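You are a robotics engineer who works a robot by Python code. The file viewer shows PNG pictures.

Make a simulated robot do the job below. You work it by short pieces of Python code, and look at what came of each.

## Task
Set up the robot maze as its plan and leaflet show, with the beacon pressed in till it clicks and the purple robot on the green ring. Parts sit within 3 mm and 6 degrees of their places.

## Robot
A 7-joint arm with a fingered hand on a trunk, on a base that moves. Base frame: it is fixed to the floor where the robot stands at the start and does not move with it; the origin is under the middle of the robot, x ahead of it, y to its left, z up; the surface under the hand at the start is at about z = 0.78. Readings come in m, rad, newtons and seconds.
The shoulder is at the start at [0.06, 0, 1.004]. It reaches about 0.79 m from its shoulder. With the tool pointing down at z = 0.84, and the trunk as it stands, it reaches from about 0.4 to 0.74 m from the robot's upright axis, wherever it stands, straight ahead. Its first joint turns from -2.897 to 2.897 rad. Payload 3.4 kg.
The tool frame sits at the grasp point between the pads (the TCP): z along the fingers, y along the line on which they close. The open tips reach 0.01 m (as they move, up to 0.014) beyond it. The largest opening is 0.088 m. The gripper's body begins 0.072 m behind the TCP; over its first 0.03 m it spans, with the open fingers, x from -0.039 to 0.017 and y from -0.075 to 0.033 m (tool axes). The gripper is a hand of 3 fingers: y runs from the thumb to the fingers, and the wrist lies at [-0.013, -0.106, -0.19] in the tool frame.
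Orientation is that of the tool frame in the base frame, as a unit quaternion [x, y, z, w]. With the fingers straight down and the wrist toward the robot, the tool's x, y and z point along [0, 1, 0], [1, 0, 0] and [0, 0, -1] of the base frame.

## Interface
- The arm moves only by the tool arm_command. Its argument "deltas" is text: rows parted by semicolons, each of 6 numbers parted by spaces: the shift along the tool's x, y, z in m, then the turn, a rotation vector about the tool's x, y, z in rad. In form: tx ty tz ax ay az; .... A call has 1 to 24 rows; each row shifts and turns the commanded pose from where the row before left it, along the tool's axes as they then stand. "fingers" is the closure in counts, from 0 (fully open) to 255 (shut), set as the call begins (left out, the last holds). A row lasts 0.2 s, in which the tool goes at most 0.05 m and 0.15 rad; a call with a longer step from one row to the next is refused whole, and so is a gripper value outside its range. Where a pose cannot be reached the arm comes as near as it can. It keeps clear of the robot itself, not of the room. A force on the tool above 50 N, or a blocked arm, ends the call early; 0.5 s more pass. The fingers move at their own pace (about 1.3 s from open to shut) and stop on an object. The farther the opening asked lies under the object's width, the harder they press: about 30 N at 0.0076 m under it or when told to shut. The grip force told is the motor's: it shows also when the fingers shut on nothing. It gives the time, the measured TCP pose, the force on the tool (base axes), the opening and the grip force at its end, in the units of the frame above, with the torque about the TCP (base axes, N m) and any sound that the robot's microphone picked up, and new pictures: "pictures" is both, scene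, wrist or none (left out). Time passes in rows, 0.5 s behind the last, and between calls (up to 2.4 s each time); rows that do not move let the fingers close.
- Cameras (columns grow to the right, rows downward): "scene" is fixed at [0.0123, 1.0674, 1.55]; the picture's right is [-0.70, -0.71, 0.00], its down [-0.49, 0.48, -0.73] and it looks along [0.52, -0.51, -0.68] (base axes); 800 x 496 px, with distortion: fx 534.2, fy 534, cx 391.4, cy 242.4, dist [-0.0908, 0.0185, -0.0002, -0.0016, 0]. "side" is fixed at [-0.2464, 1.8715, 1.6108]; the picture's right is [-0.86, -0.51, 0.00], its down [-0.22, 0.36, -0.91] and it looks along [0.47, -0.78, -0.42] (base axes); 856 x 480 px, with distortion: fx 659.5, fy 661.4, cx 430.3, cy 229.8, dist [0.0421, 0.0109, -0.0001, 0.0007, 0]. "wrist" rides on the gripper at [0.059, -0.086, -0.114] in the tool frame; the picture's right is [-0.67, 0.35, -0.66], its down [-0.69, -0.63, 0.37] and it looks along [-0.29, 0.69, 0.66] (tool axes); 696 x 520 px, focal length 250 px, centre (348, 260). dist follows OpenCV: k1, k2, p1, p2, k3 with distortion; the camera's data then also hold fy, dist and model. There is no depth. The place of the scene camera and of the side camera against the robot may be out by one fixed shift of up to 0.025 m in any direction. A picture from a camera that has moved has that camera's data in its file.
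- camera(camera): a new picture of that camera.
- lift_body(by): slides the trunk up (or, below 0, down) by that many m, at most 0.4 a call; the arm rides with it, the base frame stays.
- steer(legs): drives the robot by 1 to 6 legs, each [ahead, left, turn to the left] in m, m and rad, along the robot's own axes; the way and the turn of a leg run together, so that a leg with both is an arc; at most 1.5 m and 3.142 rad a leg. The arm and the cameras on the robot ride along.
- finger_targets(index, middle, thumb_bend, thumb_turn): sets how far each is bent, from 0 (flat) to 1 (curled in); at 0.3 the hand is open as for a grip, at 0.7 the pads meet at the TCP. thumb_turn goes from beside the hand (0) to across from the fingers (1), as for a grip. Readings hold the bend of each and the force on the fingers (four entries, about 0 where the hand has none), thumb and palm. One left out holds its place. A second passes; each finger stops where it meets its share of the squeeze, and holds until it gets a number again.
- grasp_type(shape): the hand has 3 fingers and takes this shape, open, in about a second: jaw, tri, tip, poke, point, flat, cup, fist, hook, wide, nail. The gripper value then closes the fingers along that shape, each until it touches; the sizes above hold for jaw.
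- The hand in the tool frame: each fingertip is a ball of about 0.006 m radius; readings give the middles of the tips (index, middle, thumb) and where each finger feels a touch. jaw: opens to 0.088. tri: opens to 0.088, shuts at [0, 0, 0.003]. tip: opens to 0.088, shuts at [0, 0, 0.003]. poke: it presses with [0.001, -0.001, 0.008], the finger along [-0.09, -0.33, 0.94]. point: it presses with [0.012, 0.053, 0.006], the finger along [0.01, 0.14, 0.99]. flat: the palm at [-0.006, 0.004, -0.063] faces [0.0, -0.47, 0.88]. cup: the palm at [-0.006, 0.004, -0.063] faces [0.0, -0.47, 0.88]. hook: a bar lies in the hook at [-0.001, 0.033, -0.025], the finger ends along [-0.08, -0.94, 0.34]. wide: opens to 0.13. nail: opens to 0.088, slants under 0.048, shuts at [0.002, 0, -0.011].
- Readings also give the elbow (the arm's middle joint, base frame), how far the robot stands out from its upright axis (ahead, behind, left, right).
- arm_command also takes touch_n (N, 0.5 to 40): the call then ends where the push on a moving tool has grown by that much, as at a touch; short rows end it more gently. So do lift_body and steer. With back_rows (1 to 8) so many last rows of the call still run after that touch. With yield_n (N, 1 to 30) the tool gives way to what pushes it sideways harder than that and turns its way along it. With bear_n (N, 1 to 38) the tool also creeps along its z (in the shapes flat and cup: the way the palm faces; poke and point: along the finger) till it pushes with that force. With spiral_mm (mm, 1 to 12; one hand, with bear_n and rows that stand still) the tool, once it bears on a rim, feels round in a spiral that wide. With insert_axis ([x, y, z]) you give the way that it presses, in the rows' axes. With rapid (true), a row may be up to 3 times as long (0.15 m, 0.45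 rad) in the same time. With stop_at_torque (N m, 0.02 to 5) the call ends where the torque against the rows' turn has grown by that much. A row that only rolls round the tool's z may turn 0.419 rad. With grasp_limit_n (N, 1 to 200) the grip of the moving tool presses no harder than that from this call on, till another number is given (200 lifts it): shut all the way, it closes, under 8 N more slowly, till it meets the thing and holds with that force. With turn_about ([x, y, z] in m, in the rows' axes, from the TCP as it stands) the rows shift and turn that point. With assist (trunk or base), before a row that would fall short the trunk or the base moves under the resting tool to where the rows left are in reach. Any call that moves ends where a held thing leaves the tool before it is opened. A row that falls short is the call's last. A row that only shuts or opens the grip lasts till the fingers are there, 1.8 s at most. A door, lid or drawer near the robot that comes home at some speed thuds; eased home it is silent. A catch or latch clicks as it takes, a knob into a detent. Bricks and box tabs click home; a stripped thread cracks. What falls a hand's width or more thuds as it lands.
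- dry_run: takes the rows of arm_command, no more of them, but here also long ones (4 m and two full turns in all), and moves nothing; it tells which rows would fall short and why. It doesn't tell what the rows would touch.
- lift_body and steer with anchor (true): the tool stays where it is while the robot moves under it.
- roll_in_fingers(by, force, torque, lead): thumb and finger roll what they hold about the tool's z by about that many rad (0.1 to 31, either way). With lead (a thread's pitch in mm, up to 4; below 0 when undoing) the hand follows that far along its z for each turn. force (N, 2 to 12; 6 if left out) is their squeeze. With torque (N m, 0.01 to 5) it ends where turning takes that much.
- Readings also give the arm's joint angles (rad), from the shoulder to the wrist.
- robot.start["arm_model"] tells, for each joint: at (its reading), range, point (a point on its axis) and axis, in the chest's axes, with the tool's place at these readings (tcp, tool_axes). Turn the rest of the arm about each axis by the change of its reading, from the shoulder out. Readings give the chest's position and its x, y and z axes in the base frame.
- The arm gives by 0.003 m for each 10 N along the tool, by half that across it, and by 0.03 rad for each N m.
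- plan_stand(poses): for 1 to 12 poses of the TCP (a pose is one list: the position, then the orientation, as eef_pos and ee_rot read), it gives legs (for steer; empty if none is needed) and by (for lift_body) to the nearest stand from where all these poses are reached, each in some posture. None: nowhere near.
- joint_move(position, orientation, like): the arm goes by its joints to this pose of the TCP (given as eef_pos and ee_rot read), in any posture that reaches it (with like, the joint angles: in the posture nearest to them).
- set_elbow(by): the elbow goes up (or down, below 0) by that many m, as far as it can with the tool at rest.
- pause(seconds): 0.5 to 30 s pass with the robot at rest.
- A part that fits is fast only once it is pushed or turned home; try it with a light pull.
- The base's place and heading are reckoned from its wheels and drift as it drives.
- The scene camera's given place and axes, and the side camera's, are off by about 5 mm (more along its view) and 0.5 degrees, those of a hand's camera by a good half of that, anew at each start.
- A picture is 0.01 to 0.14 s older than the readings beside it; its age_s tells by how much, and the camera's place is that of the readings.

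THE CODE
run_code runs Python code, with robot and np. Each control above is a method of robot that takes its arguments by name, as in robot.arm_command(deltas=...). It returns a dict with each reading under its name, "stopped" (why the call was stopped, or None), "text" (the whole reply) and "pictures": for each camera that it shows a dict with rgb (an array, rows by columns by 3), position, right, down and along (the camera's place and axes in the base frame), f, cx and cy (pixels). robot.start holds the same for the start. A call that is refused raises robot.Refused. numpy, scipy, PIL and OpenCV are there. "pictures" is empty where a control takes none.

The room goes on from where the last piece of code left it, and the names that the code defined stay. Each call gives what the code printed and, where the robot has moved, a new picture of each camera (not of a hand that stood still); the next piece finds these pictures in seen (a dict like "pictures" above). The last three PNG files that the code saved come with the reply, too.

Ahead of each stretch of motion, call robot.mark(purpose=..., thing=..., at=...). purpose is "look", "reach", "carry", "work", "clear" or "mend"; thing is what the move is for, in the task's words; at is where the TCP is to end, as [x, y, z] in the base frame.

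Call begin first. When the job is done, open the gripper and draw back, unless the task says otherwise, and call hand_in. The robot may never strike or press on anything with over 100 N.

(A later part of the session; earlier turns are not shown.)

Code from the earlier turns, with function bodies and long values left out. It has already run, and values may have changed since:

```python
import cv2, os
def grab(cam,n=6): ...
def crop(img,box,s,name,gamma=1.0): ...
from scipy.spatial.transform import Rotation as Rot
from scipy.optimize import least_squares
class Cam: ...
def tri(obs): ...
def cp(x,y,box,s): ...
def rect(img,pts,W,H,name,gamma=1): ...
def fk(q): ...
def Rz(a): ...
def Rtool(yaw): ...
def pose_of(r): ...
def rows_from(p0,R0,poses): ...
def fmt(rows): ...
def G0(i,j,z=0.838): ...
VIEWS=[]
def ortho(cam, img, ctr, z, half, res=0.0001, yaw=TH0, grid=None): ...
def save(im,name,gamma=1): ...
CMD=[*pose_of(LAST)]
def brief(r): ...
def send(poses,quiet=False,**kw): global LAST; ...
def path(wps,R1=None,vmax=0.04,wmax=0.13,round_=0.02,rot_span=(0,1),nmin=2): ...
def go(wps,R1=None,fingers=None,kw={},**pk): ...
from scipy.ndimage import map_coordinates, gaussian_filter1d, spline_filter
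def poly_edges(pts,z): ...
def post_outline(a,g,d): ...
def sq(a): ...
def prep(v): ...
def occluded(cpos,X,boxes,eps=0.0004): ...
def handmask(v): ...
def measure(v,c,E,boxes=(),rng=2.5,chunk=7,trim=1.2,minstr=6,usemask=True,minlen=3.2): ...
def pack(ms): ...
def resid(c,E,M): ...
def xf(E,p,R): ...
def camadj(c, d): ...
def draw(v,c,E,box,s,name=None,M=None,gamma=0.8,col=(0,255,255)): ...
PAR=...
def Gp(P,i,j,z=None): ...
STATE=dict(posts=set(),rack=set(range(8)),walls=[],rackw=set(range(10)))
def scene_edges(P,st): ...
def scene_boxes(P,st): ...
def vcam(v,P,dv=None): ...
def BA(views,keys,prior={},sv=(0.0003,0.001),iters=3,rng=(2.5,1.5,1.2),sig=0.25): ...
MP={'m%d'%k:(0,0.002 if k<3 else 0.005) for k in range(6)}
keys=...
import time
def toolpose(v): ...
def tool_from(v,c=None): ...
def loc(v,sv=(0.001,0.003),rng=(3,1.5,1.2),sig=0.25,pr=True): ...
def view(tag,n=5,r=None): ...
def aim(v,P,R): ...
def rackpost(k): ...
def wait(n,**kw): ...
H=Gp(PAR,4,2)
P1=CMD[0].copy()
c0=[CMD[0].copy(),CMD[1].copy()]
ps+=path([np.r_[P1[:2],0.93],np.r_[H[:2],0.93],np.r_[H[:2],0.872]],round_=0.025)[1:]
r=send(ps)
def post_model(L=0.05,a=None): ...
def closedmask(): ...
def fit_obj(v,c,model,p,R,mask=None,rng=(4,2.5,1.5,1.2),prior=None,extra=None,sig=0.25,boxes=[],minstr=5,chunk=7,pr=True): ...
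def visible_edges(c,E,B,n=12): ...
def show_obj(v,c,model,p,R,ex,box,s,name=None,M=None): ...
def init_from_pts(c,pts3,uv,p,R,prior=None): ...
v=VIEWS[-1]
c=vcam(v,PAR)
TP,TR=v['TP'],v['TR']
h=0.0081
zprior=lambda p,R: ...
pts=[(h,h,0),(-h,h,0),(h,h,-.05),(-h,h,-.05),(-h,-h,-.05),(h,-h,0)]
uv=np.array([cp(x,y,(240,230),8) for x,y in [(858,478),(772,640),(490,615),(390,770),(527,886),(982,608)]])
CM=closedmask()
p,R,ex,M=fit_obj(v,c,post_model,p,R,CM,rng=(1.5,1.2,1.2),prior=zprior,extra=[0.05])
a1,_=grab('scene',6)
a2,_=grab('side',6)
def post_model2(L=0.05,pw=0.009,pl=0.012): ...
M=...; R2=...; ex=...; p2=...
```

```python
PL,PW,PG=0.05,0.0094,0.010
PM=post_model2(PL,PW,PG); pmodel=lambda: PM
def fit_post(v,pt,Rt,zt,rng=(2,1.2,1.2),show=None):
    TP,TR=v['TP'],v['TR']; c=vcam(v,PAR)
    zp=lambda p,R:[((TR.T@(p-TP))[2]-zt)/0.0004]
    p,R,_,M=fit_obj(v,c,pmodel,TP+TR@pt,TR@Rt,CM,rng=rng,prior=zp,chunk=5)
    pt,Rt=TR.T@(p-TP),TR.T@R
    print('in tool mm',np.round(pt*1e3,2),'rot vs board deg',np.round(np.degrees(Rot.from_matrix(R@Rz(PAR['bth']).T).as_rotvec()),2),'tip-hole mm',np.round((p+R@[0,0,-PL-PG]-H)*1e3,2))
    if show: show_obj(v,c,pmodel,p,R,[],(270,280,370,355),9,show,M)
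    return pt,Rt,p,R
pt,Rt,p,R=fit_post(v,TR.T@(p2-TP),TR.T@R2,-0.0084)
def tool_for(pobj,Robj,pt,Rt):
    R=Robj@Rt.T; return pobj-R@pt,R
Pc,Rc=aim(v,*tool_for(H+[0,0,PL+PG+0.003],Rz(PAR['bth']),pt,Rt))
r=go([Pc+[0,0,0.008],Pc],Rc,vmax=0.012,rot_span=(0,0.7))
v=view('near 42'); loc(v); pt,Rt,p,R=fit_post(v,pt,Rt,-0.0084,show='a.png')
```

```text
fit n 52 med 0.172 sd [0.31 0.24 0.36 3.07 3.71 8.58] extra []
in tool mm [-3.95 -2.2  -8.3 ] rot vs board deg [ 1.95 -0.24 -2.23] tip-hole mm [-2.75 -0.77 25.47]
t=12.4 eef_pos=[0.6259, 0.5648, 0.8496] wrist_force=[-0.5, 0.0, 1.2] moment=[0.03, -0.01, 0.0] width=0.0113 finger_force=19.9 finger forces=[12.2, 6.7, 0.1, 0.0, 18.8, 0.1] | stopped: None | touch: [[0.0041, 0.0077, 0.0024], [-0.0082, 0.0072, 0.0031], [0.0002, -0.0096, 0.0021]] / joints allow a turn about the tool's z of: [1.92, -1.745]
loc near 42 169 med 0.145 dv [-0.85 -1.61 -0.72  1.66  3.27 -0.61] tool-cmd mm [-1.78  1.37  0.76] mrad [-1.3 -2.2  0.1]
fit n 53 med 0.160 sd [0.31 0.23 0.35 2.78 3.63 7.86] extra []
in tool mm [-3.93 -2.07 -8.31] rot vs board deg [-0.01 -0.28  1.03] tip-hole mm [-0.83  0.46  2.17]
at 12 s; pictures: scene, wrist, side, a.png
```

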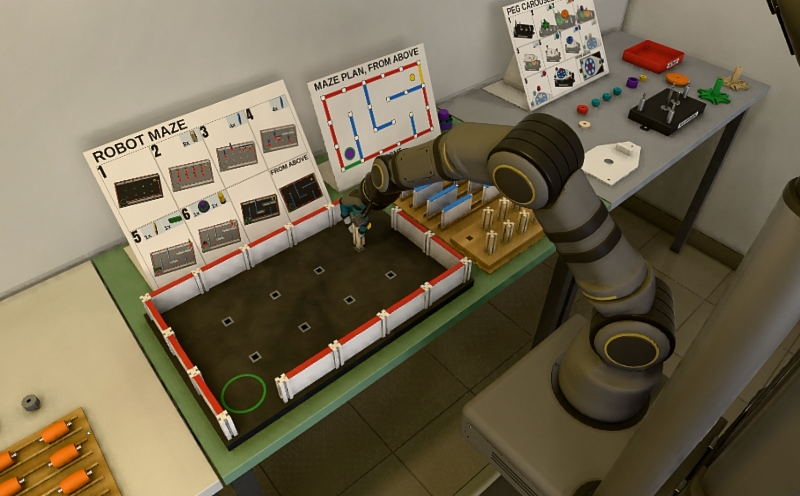

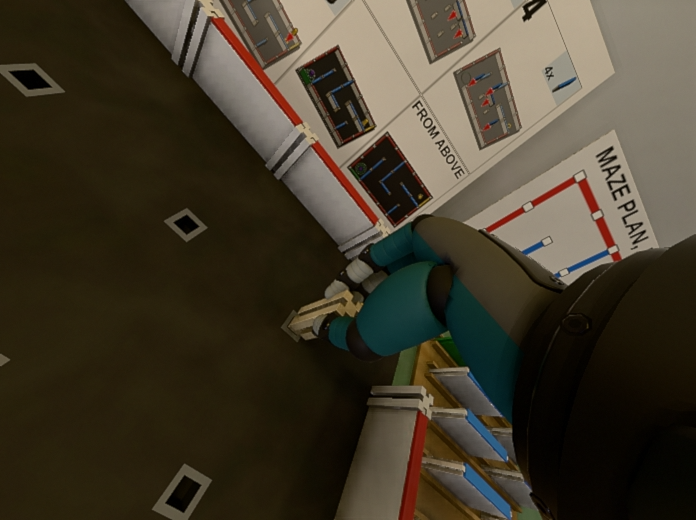

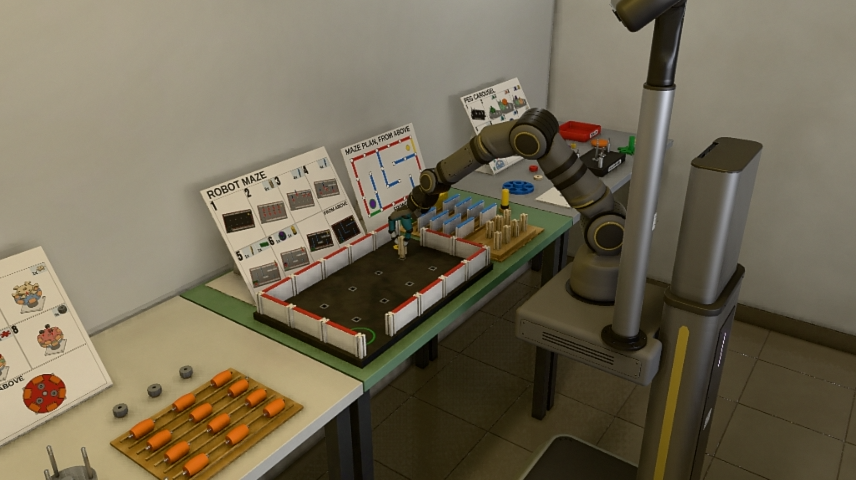

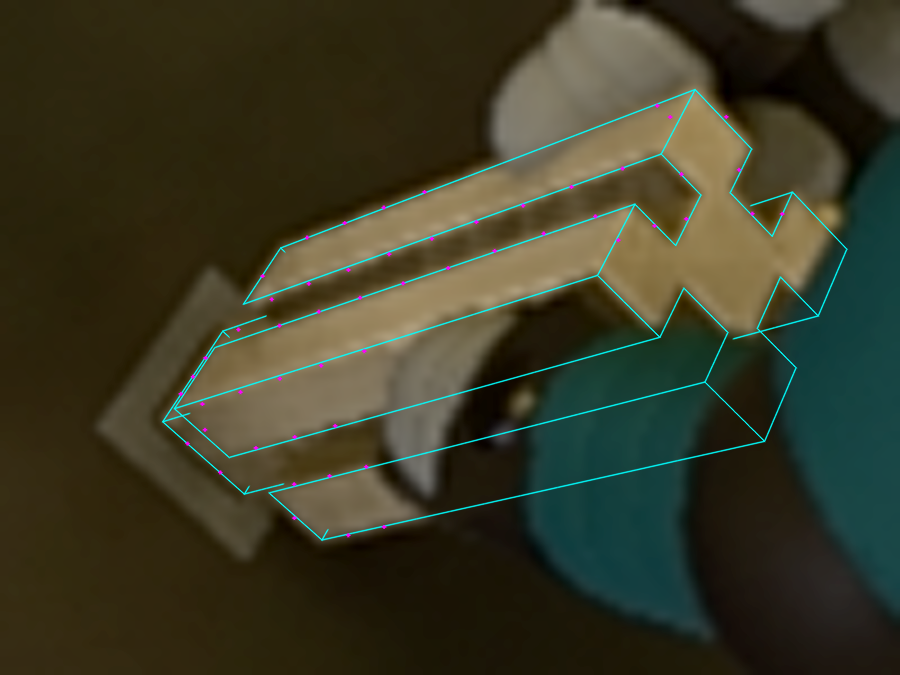

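```python
from scipy.sparse import lil_matrix
def heldbox(v,pt,Rt,half=(.009,.009,.031)): 
    return [(v['TP']+v['TR']@(pt+Rt@np.array([0,0,-0.03])),v['TR']@Rt,half)]
for w in VIEWS[-2:]: w['held']=heldbox(w,pt,Rt)
def BA(views,keys,prior={},sv=(0.0005,0.0015),iters=2,rng=(1.8,1.2,1.2),sig=0.25,gn=6):
    nk=len(keys); sw=np.repeat(sv,3)
    for it in range(iters):
        Ms=[]
        for v in views:
            E,_=scene_edges(PAR,v['st']); Ms.append(pack(measure(v,vcam(v,PAR),E,scene_boxes(PAR,v['st'])+v.get('held',[]),rng=rng[min(it,len(rng)-1)])))
        for g in range(gn):
            N=nk+6*len(views); A=np.zeros((N,N)); b=np.zeros(N); cache={}
            for n,(v,M) in enumerate(zip(views,Ms)):
                key=str(v['st'])+str(v.get('stand'))
                if key not in cache:
                    cache[key]=[scene_edges(PAR,v['st'])[0]]+[None if k[0]=='m' or k=='df' else scene_edges({**PAR,k:PAR[k]+1e-6},v['st'])[0] for k in keys]
                Es=cache[key]; dv=v.setdefault('dv',np.zeros(6)); c=vcam(v,PAR); e=resid(c,Es[0],M)/sig
                J=np.zeros((len(e),nk+6))
                for j,k in enumerate(keys):
                    J[:,j]=((resid(vcam(v,{**PAR,k:PAR[k]+1e-6}),Es[0],M) if Es[j+1] is None else resid(c,Es[j+1],M))/sig-e)/1e-6
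                for j in range(6): J[:,nk+j]=(resid(vcam(v,PAR,dv+1e-6*np.eye(6)[j]),Es[0],M)/sig-e)/1e-6
                w=1/(1+e*e); ix=np.r_[np.arange(nk),nk+6*n+np.arange(6)]
                A[np.ix_(ix,ix)]+=J.T@(J*w[:,None]); b[ix]+=J.T@(e*w)
                A[ix[nk:],ix[nk:]]+=1/sw**2; b[ix[nk:]]+=dv/sw**2; v['med']=(len(e),np.median(abs(e))*sig)
            for j,k in enumerate(keys):
                m,s=prior.get(k,(PAR[k],0.02)); A[j,j]+=1/s**2; b[j]+=(PAR[k]-m)/s**2
            dx=-np.linalg.solve(A,b)
            for j,k in enumerate(keys): PAR[k]+=dx[j]
            for n,v in enumerate(views): v['dv']=v['dv']+dx[nk+6*n:nk+6*n+6]
    sd=np.sqrt(np.diag(np.linalg.inv(A)))
    for v in views:
        v['TP'],v['TR']=tool_from(v); print(v['tag'],v['med'][0],'med %.3f'%v['med'][1],'dv',np.round(v['dv']*1e3,2), 'tool-cmd',np.round((v['TP']-v['cmd'][0])*1e3,2) if 'cmd' in v else '')
    print(' '.join('%s=%.4f(%.4f)'%(k,PAR[k],s) for k,s in zip(keys,sd)))
t=time.time()
BA(VIEWS,keys+['df'],{**MP,'df':(0,1.0)}); print(time.time()-t)
v=VIEWS[-1]; H=Gp(PAR,4,2)
pt,Rt,p,R=fit_post(v,pt,Rt,-0.0084)
draw(v,vcam(v,PAR),scene_edges(PAR,STATE)[0],(0,0,450,520),3,'a.png')
draw(v,vcam(v,PAR),scene_edges(PAR,STATE)[0],(270,295,330,355),12,'b.png')
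```

```text
stand1 317 med 0.105 dv [ 0.34 -0.63  0.29 -2.2   0.15 -1.57] tool-cmd 
hover r0 323 med 0.085 dv [ 0.2   1.   -0.38 -1.15 -0.92  0.28] tool-cmd [-1.23 -1.25  0.98]
at r0 306 med 0.120 dv [ 0.7   1.06 -0.3   0.83 -0.49  1.74] tool-cmd [-3.18  0.19  0.79]
grip r0 294 med 0.124 dv [ 0.04  0.29 -0.08 -0.69  0.65  2.03] tool-cmd [-2.93  1.15  0.55]
hover 42 175 med 0.081 dv [-0.61 -0.86  0.29  1.05 -0.38 -1.62] tool-cmd [-0.51  0.18  0.68]
near 42 160 med 0.106 dv [-0.63 -0.88  0.18  1.85  0.72 -0.72] tool-cmd [-1.69  0.7  -0.17]
bx=0.5236(0.0019) by=0.5686(0.0019) bth=-0.0819(0.0018) zb=0.7966(0.0020) zt=0.8462(0.0020) zw=0.8443(0.0020) zr=0.8448(0.0020) a=0.0165(0.0000) g=0.0044(0.0000) d=0.0041(0.0000) so=0.0172(0.0000) si=0.0102(0.0000) wt=0.0106(0.0000) m0=0.0006(0.0019) m1=-0.0006(0.0019) m2=-0.0000(0.0019) m3=-0.0035(0.0013) m4=-0.0030(0.0010) m5=0.0018(0.0013) rx0=0.4829(0.0019) ry0=0.3757(0.0019) rt0=-0.0825(0.0076) rx1=0.4785(0.0020) ry1=0.3255(0.0019) rt1=-0.0745(0.0114) rx2=0.4742(0.0020) ry2=0.2753(0.0019) rt2=-0.0862(0.0075) rx3=0.4697(0.0020) ry3=0.2253(0.0019) rt3=-0.0853(0.0091) rx4=0.4277(0.0019) ry4=0.3801(0.0019) rt4=-0.0824(0.0037) rx5=0.4233(0.0019) ry5=0.3299(0.0019) rt5=-0.0848(0.0041) rx6=0.4190(0.0020) ry6=0.2798(0.0019) rt6=-0.0822(0.0056) rx7=0.4146(0.0020) ry7=0.2297(0.0019) rt7=-0.0816(0.0098) df=-0.9176(0.2025)
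4.621793031692505
fit n 53 med 0.152 sd [0.31 0.23 0.35 2.81 3.74 8.03] extra []
in tool mm [-4.6  -1.74 -8.42] rot vs board deg [0.24 0.21 1.09] tip-hole mm [-0.46  0.32  1.22]
at 12 s; pictures: a.png, b.png
```

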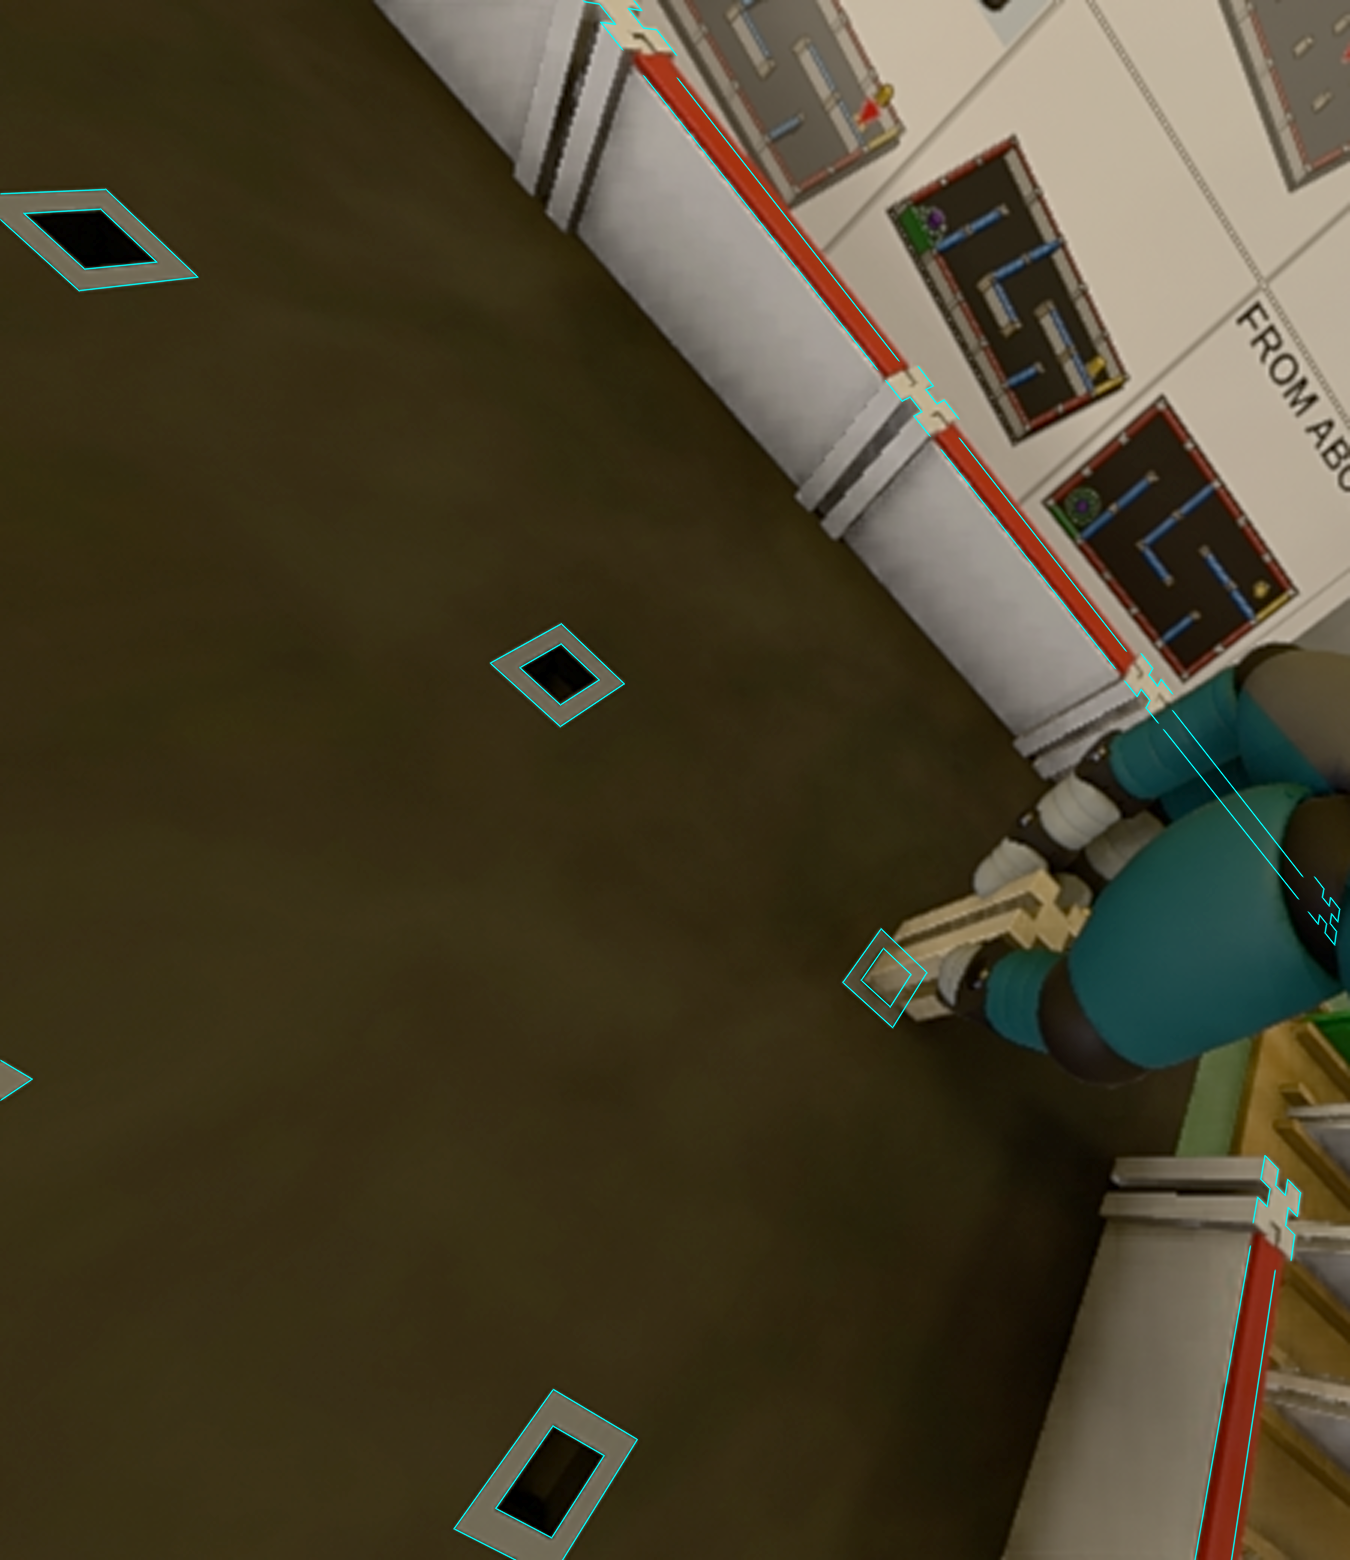

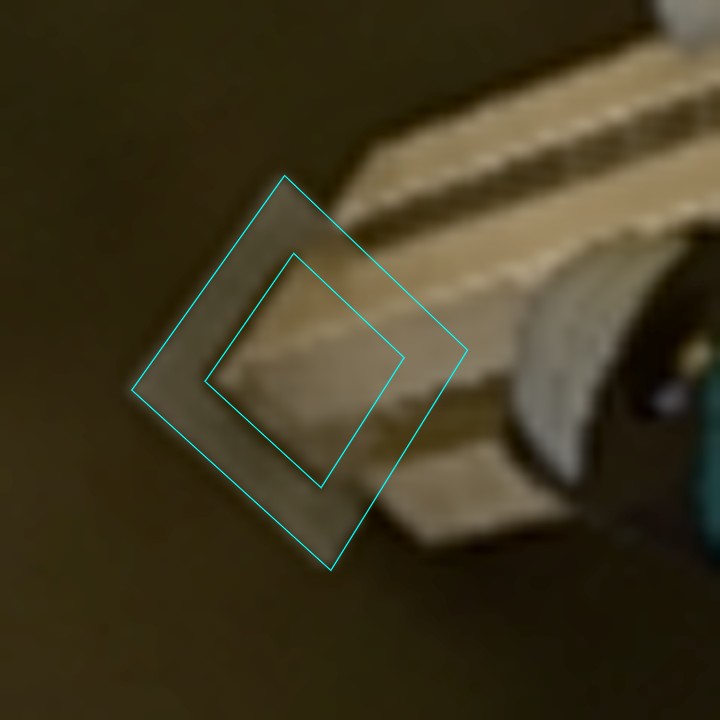

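```python
Pc=CMD[0]+np.array([0.0005,-0.0003,0]); Rc=Rz(-0.008)@CMD[1]
ps=[(Pc,Rc)]+[(Pc-[0,0,d],Rc) for d in (0.001,0.0025,0.0045,0.007,0.0095,0.0115,0.013)]
r=send(ps,touch_n=5)
print(r['text'])
v=view('in 42'); v['held']=VIEWS[-2]['held']; loc(v); pt2,Rt2,p,R=fit_post(v,pt,Rt,-0.0084,show='a.png')
```

```text
t=14.3 eef_pos=[0.627, 0.5644, 0.8455] wrist_force=[0.3, 0.5, 1.3] moment=[0.03, 0.06, -0.01] width=0.0079 finger_force=20.3 finger forces=[12.6, 12.5, 0.0, 0.0, 14.5, 0.0] | stopped: stopped in row 7: the force on the tool changed by as much as was asked; the commanded pose now lies on the row's line, as far along as the tool got | touch: [[0.0002, 0.0014, 0.0018], [-0.0091, 0.0074, 0.0032], [-0.0011, -0.006, 0.0005]] / joints allow a turn about the tool's z of: [1.92, -1.745] / stopped in row 7: the force on the tool changed by as much as was asked; the commanded pose now lies on the row's line, as far along as the tool got
t: 14.3
eef_pos: [0.627, 0.5644, 0.8455]
ee_rot: [0.725, 0.688, -0.014, 0.012]
wrist_force: [0.3, 0.5, 1.3]
moment: [0.03, 0.06, -0.01]
width: 0.0079
finger_force: 20.3
shape: jaw
bend: [0.72, 0.67, 0.66, 1.0]
finger forces: [12.6, 12.5, 0.0, 0.0, 14.5, 0.0]
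fingertips: [[0.0034, 0.0022, 0.0015], [-0.0116, 0.01, 0.0029], [-0.0009, -0.0074, 0.0011]]
touch: [[0.0002, 0.0014, 0.0018], [-0.0091, 0.0074, 0.0032], [-0.0011, -0.006, 0.0005]]
joint angles: [-0.546, 0.593, -0.494, 1.731, 0.52, 0.267, -0.291]
elbow: [0.2599, 0.5982, 1.2065]
joints allow a turn about the tool's z of: [1.92, -1.745]
trunk travel left (down, up): [-0.478, 0.112]
robot x, y, heading: [0.0429, 0.5421, -0.086]
stands out: [0.627, 0.245, 0.269, 0.263]
chest position: [0.0398, 0.5446, 1.0052]
chest axes: [[0.9962, -0.0876, 0.0003], [0.0876, 0.9962, -0.0008], [-0.0002, 0.0008, 1.0]]
stopped in row 7: the force on the tool changed by as much as was asked; the commanded pose now lies on the row's line, as far along as the tool got
loc in 42 101 med 0.063 dv [ 0.19  1.61  0.    1.77  1.02 -0.03] tool-cmd mm [-1.14 -2.14  9.27] mrad [ 0.8 -2.3  1.2]
fit n 37 med 0.282 sd [ 0.37  0.3   0.38  5.19  5.79 13.95] extra []
in tool mm [-4.14 -3.16 -8.38] rot vs board deg [ -2.23   0.22 -12.76] tip-hole mm [-1.12 -4.83 -2.34]
at 14 s; pictures: scene, wrist, side, a.png
```

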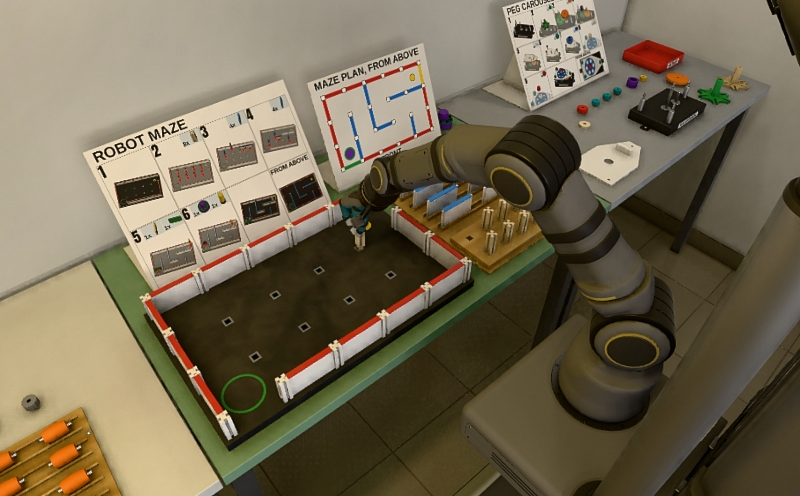

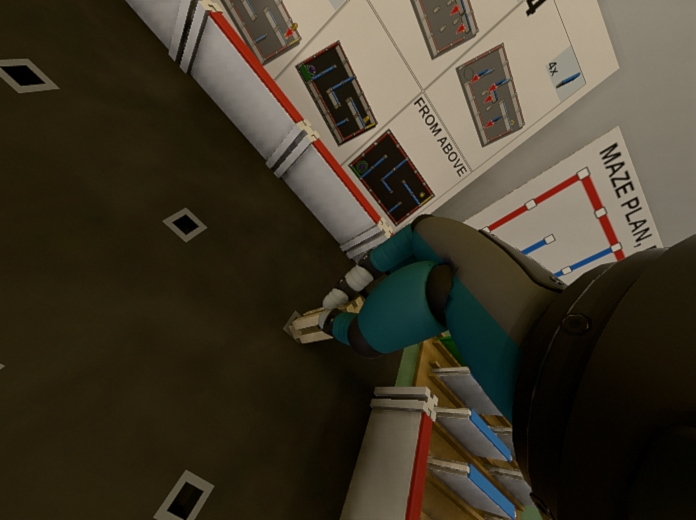

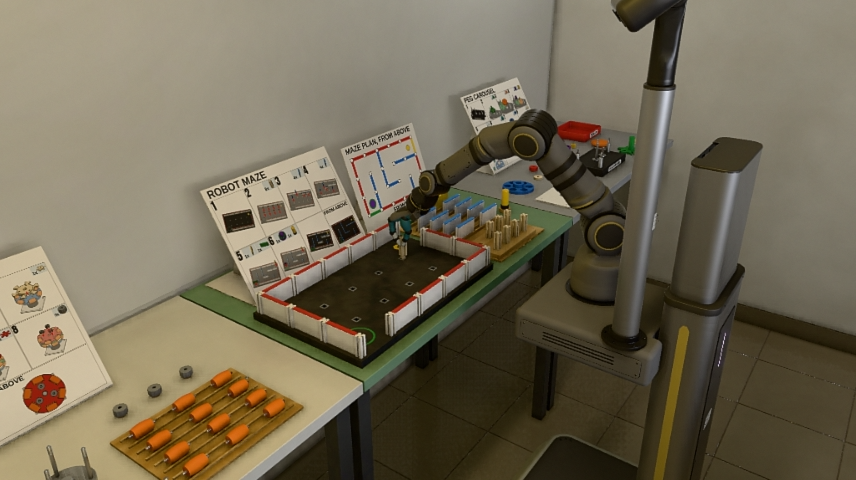

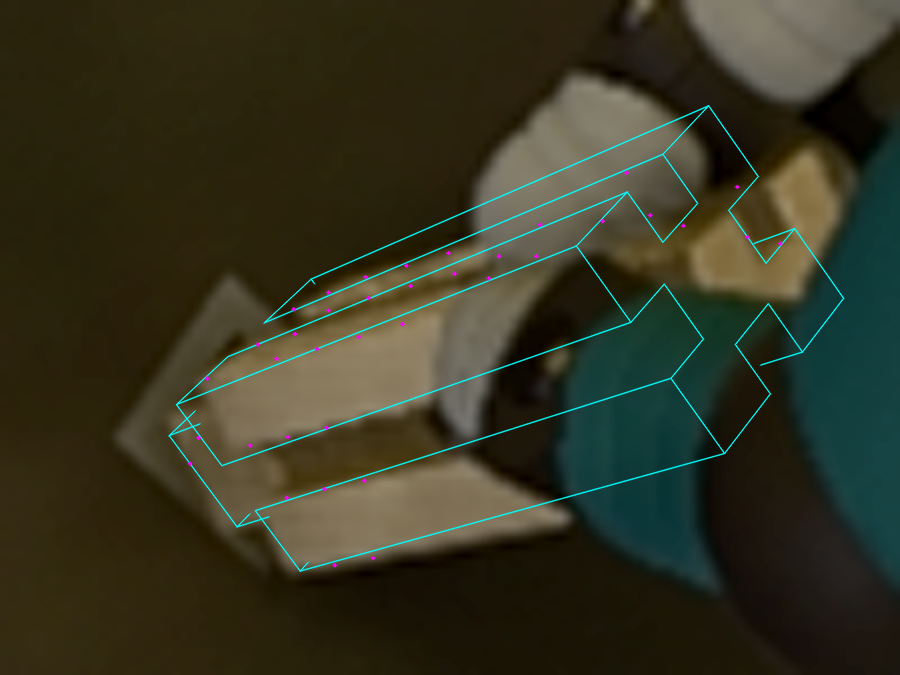

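```python
crop(v['img'],(270,265,385,360),12,'a.png',0.8)
a1,_=grab('scene',6); a2,_=grab('side',6)
crop(a1['rgb'],(330,195,400,265),14,'b.png',0.8); crop(a2['rgb'],(370,205,440,275),14,'c.png',0.8)
print(v['TP'],VIEWS[-2]['TP'])
```

```text
[0.626  0.5616 0.8457] [0.6249 0.5647 0.8493]
at 14 s; pictures: a.png, b.png, c.png
```

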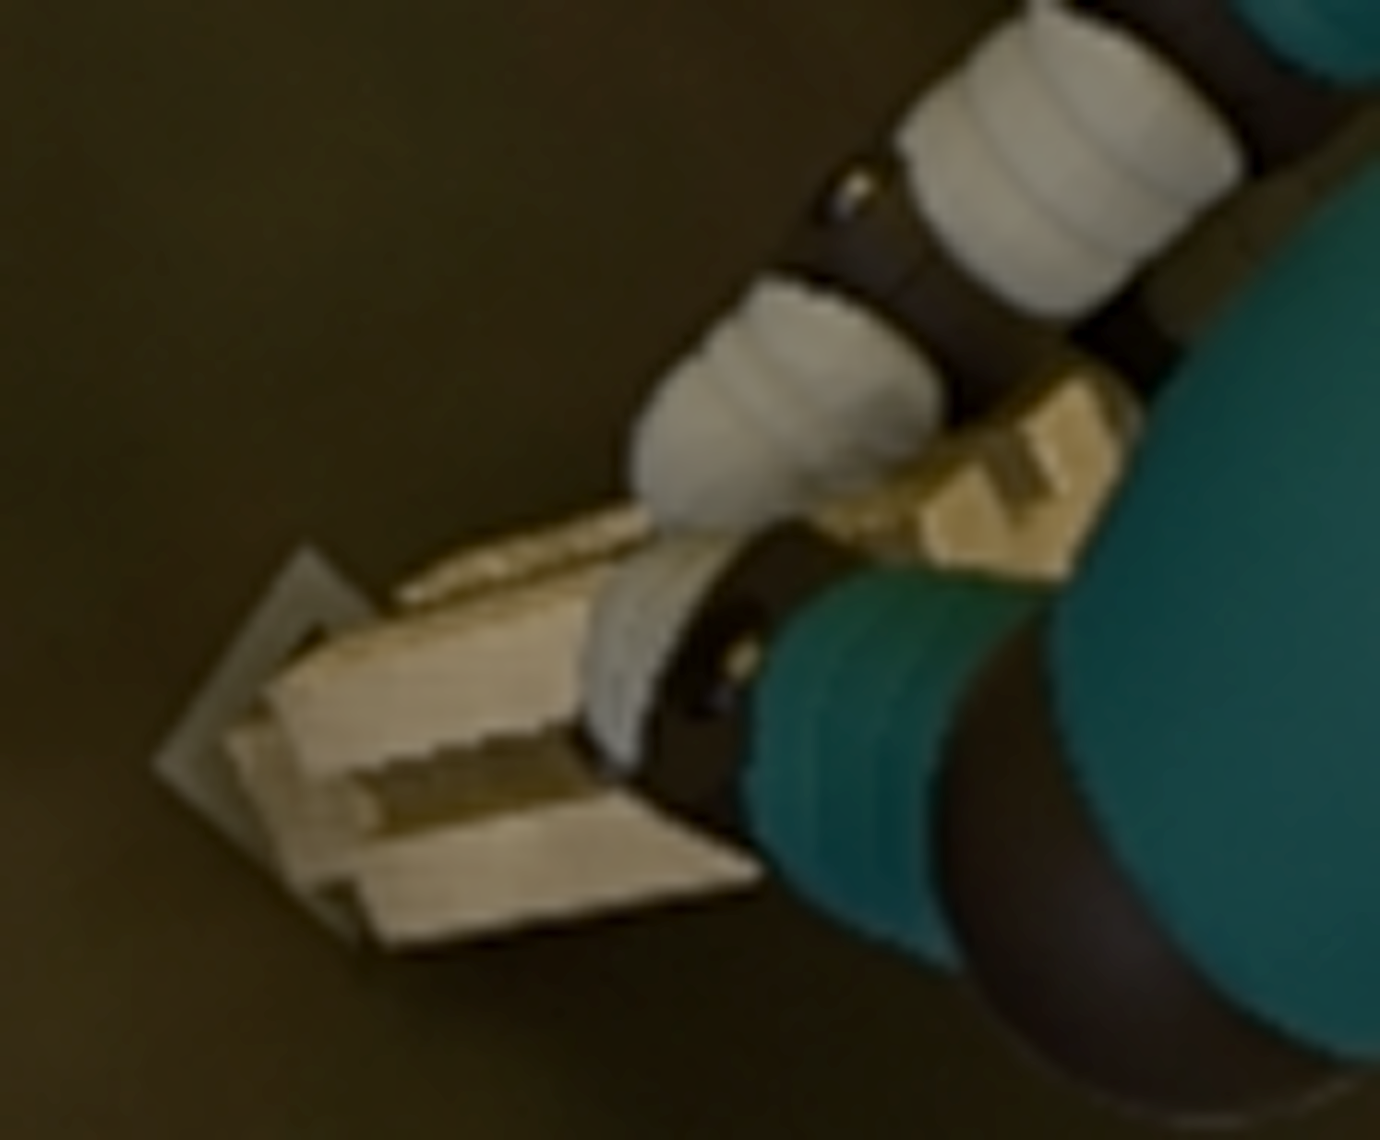

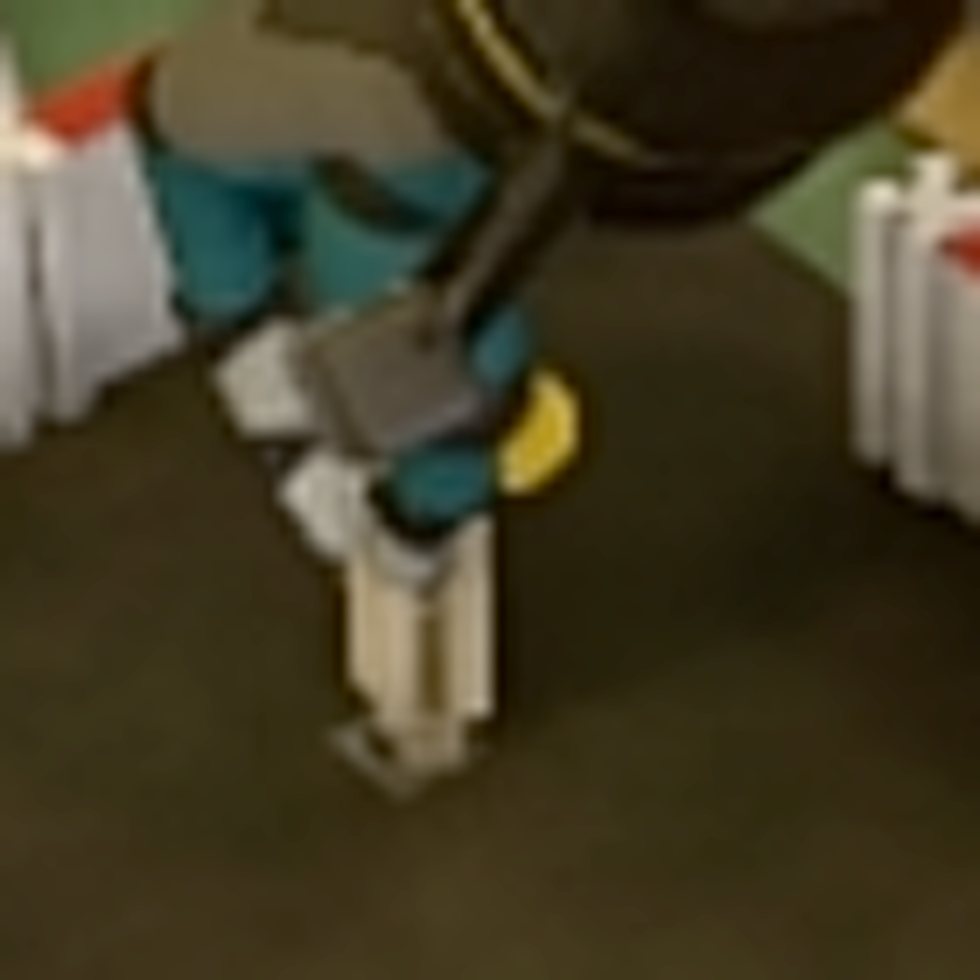

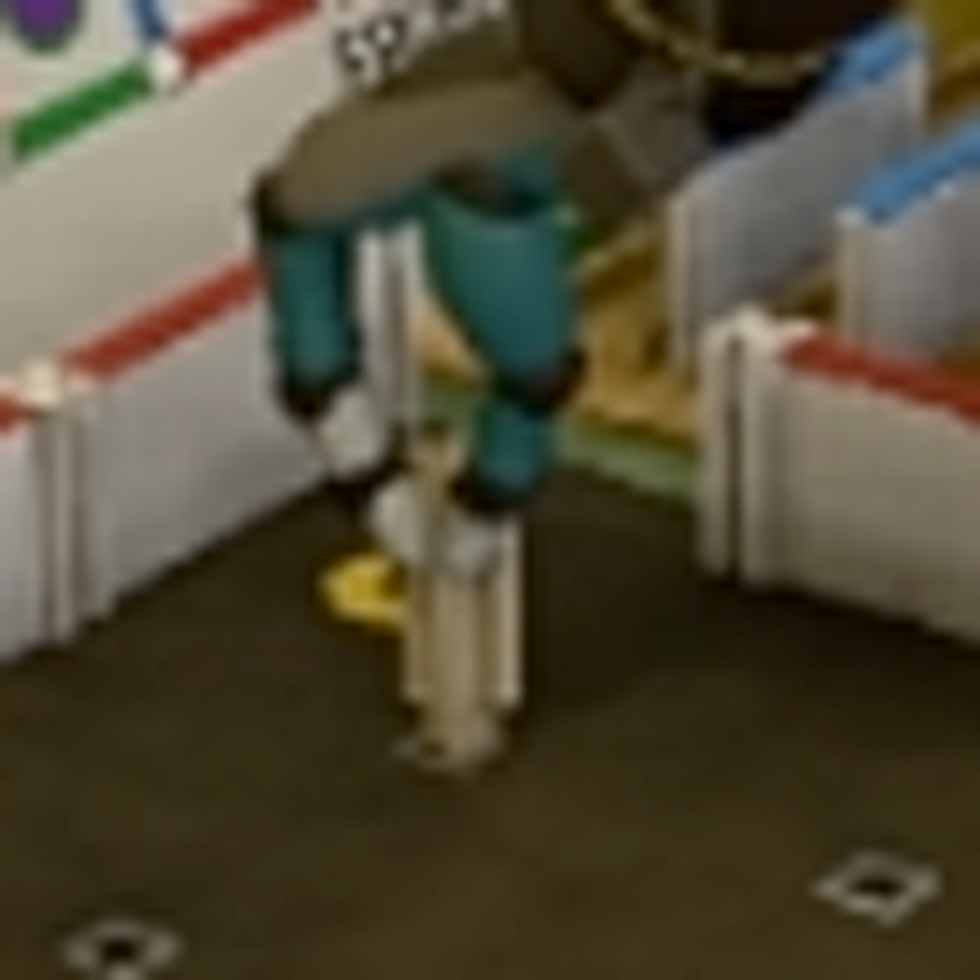

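```python
GAM=[1.0]
def prep(v):
    if v.get('spg')!=GAM[0]:
        f=v['fl'].astype(np.float64)
        v['sp']=[spline_filter(f[...,k],3) for k in range(3)]; v['spg']=GAM[0]
    return v['sp']
_src_measure=measure
def measure(v,c,E,boxes=(),rng=2.5,chunk=7,trim=1.2,minstr=6,usemask=True,minlen=3.2):
    sp=prep(v); H,W=sp[0].shape; out=[]
    T=np.arange(-rng-1.5,rng+1.51,0.25); hm=handmask(v) if usemask else np.zeros((H,W),np.uint8)
    items=[]
    dep=np.minimum((E[:,0]-c.pos)@c.R[2],(E[:,1]-c.pos)@c.R[2]); a_,b_=c.proj(E[:,0]),c.proj(E[:,1]); Ls=np.linalg.norm(b_-a_,axis=1)
    for k,L in enumerate(Ls):
        if dep[k]<0.02 or L<minlen or L>2000: continue
        n=max(1,int(round((L-2*trim)/chunk))); ss=np.linspace(trim/L,1-trim/L,n+1)
        for j in range(n): items.append((k,ss[j],ss[j+1]))
    if not items: return out
    it=np.array(items); ks=it[:,0].astype(int)
    SS=it[:,1:2]+(it[:,2:3]-it[:,1:2])*np.linspace(0,1,7)
    X=E[ks,0][:,None]+SS[...,None]*(E[ks,1]-E[ks,0])[:,None]
    UV=c.proj(X.reshape(-1,3)).reshape(-1,7,2)
    ok=((UV[...,0]>5)&(UV[...,0]<W-6)&(UV[...,1]>5)&(UV[...,1]<H-6)).all(1)
    ui=np.clip(np.round(UV).astype(int),0,[W-1,H-1]); ok&=~(hm[ui[...,1],ui[...,0]]>0).any(1)
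    if len(boxes): ok&=~occluded(c.pos,X[:,::3].reshape(-1,3),boxes).reshape(-1,3).any(1)
    idx=np.where(ok)[0]
    if not len(idx): return out
    d=UV[idx,-1]-UV[idx,0]; ln=np.linalg.norm(d,axis=1); d/=ln[:,None]; N=np.c_[-d[:,1],d[:,0]]
    G=UV[idx][:,:,None,:]+T[None,None,:,None]*N[:,None,None,:]
    raw=np.stack([map_coordinates(s_,[G[...,1],G[...,0]],order=3,prefilter=False,mode='nearest') for s_ in sp],-1)
    prof=raw.mean(1); lum=prof@np.array([.3,.59,.11])
    dg=gaussian_filter1d(prof,1.5,axis=1,order=1,mode='nearest'); g=np.linalg.norm(dg,axis=2)*4/np.sqrt(3)
    for m,i in enumerate(idx):
        gg=g[m]; pk=[j for j in range(1,len(T)-1) if gg[j]>=gg[j-1] and gg[j]>gg[j+1] and abs(T[j])<=rng and gg[j]>minstr]
        if not pk: continue
        j=max(pk,key=lambda j:gg[j]*np.exp(-T[j]**2/(2*(rng*0.7)**2)))
        t=T[j]+0.25*0.5*(gg[j-1]-gg[j+1])/(gg[j-1]-2*gg[j]+gg[j+1])
        l0,l1=lum[m,max(j-5,0)],lum[m,min(j+5,len(T)-1)]
        out.append((ks[i],SS[i,3],UV[i,3]+t*N[m],N[m],gg[j],ln[m],(l1-l0)/(l1+l0+1e-6)))
    return out
def pack(ms):
    if not ms: return None
    return dict(k=np.array([m[0] for m in ms]),s=np.array([m[1] for m in ms]),m=np.array([m[2] for m in ms]),n=np.array([m[3] for m in ms]),
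                w=np.array([min(1,m[4]/20)*np.sqrt(min(1,(m[5]+1)/6)) for m in ms]),con=np.array([m[6] for m in ms]))
def resid(c,E,M):
    X=E[M['k'],0]+M['s'][:,None]*(E[M['k'],1]-E[M['k'],0])
    return (((c.proj(X)-M['m'])*M['n']).sum(1)-getattr(c,'eb',0)*M['con'])*M['w']
for k in ('mcx','mcy','mk1','meb'): PAR[k]=0.0
def vcam(v,P,dv=None):
    if 'c0' not in v: v['c0']=Cam(v['p'])
    c=camadj(v['c0'],[P['m%d'%k] for k in range(6)]); c.fx=c.fy=c.fx+P['df']; c.cx+=P['mcx']; c.cy+=P['mcy']; c.dist=np.array([P['mk1'],0,0,0,0]); c.eb=P['meb']
    dv=v.get('dv',np.zeros(6)) if dv is None else dv
    return camadj(c,dv)
v=VIEWS[-1]; v['dv']=VIEWS[-2]['dv'].copy(); v['held']=[(v['TP']+[0,-0.005,-0.025],np.eye(3),(.014,.016,.03))]; loc(v,rng=(3,2,1.2))
PR={**MP,'df':(0,2.0),'mcx':(0,1.5),'mcy':(0,1.5),'mk1':(0,0.02),'meb':(0,1),'pitch':(0.1,0.001)}
BA(VIEWS,keys+['df','mcx','mcy','mk1','meb'],PR,iters=3)
```

```text
loc in 42 146 med 0.098 dv [-2.01 -1.15 -1.13  0.39  1.21 -0.6 ] tool-cmd mm [-0.9   1.39  9.44] mrad [-0.2 -1.3  0.6]
stand1 318 med 0.101 dv [ 0.49 -0.17  0.61 -1.6  -0.34 -0.33] tool-cmd 
hover r0 323 med 0.073 dv [ 0.13  0.91 -0.55 -1.25 -0.36 -0.54] tool-cmd [-1.28 -1.17  1.14]
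at r0 299 med 0.080 dv [ 1.02  1.09 -0.53  0.58 -0.45  0.44] tool-cmd [-3.29 -0.02  1.17]
grip r0 288 med 0.073 dv [ 0.39  0.32 -0.31 -1.02  0.53  0.72] tool-cmd [-3.05  0.92  0.92]
hover 42 174 med 0.047 dv [-0.32 -0.58  0.69  1.49 -0.06 -0.54] tool-cmd [-0.29 -0.31  0.53]
near 42 158 med 0.041 dv [-0.16 -0.68  0.66  1.39  0.21  0.23] tool-cmd [-1.43  0.12 -0.32]
in 42 148 med 0.041 dv [-1.48 -0.97 -0.57 -0.09  0.3   0.25] tool-cmd [-0.58  0.79  9.25]
bx=0.5241(0.0019) by=0.5680(0.0019) bth=-0.0846(0.0017) zb=0.7976(0.0020) zt=0.8474(0.0020) zw=0.8451(0.0020) zr=0.8469(0.0020) a=0.0162(0.0000) g=0.0046(0.0000) d=0.0041(0.0000) so=0.0170(0.0000) si=0.0106(0.0000) wt=0.0107(0.0000) m0=0.0012(0.0019) m1=-0.0013(0.0019) m2=-0.0001(0.0019) m3=-0.0056(0.0013) m4=-0.0019(0.0011) m5=0.0025(0.0012) rx0=0.4826(0.0019) ry0=0.3754(0.0019) rt0=-0.0864(0.0075) rx1=0.4782(0.0019) ry1=0.3253(0.0019) rt1=-0.0846(0.0115) rx2=0.4738(0.0020) ry2=0.2753(0.0019) rt2=-0.0872(0.0075) rx3=0.4694(0.0020) ry3=0.2253(0.0019) rt3=-0.0886(0.0090) rx4=0.4277(0.0019) ry4=0.3801(0.0019) rt4=-0.0861(0.0035) rx5=0.4233(0.0019) ry5=0.3300(0.0019) rt5=-0.0869(0.0041) rx6=0.4189(0.0020) ry6=0.2799(0.0019) rt6=-0.0857(0.0057) rx7=0.4145(0.0020) ry7=0.2298(0.0019) rt7=-0.0856(0.0095) df=-1.1724(0.2385) mcx=-0.6221(0.1967) mcy=-0.2023(0.1543) mk1=-0.0012(0.0003) meb=0.3567(0.0337)
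at 14 s; pictures: none, as the robot has not moved
```

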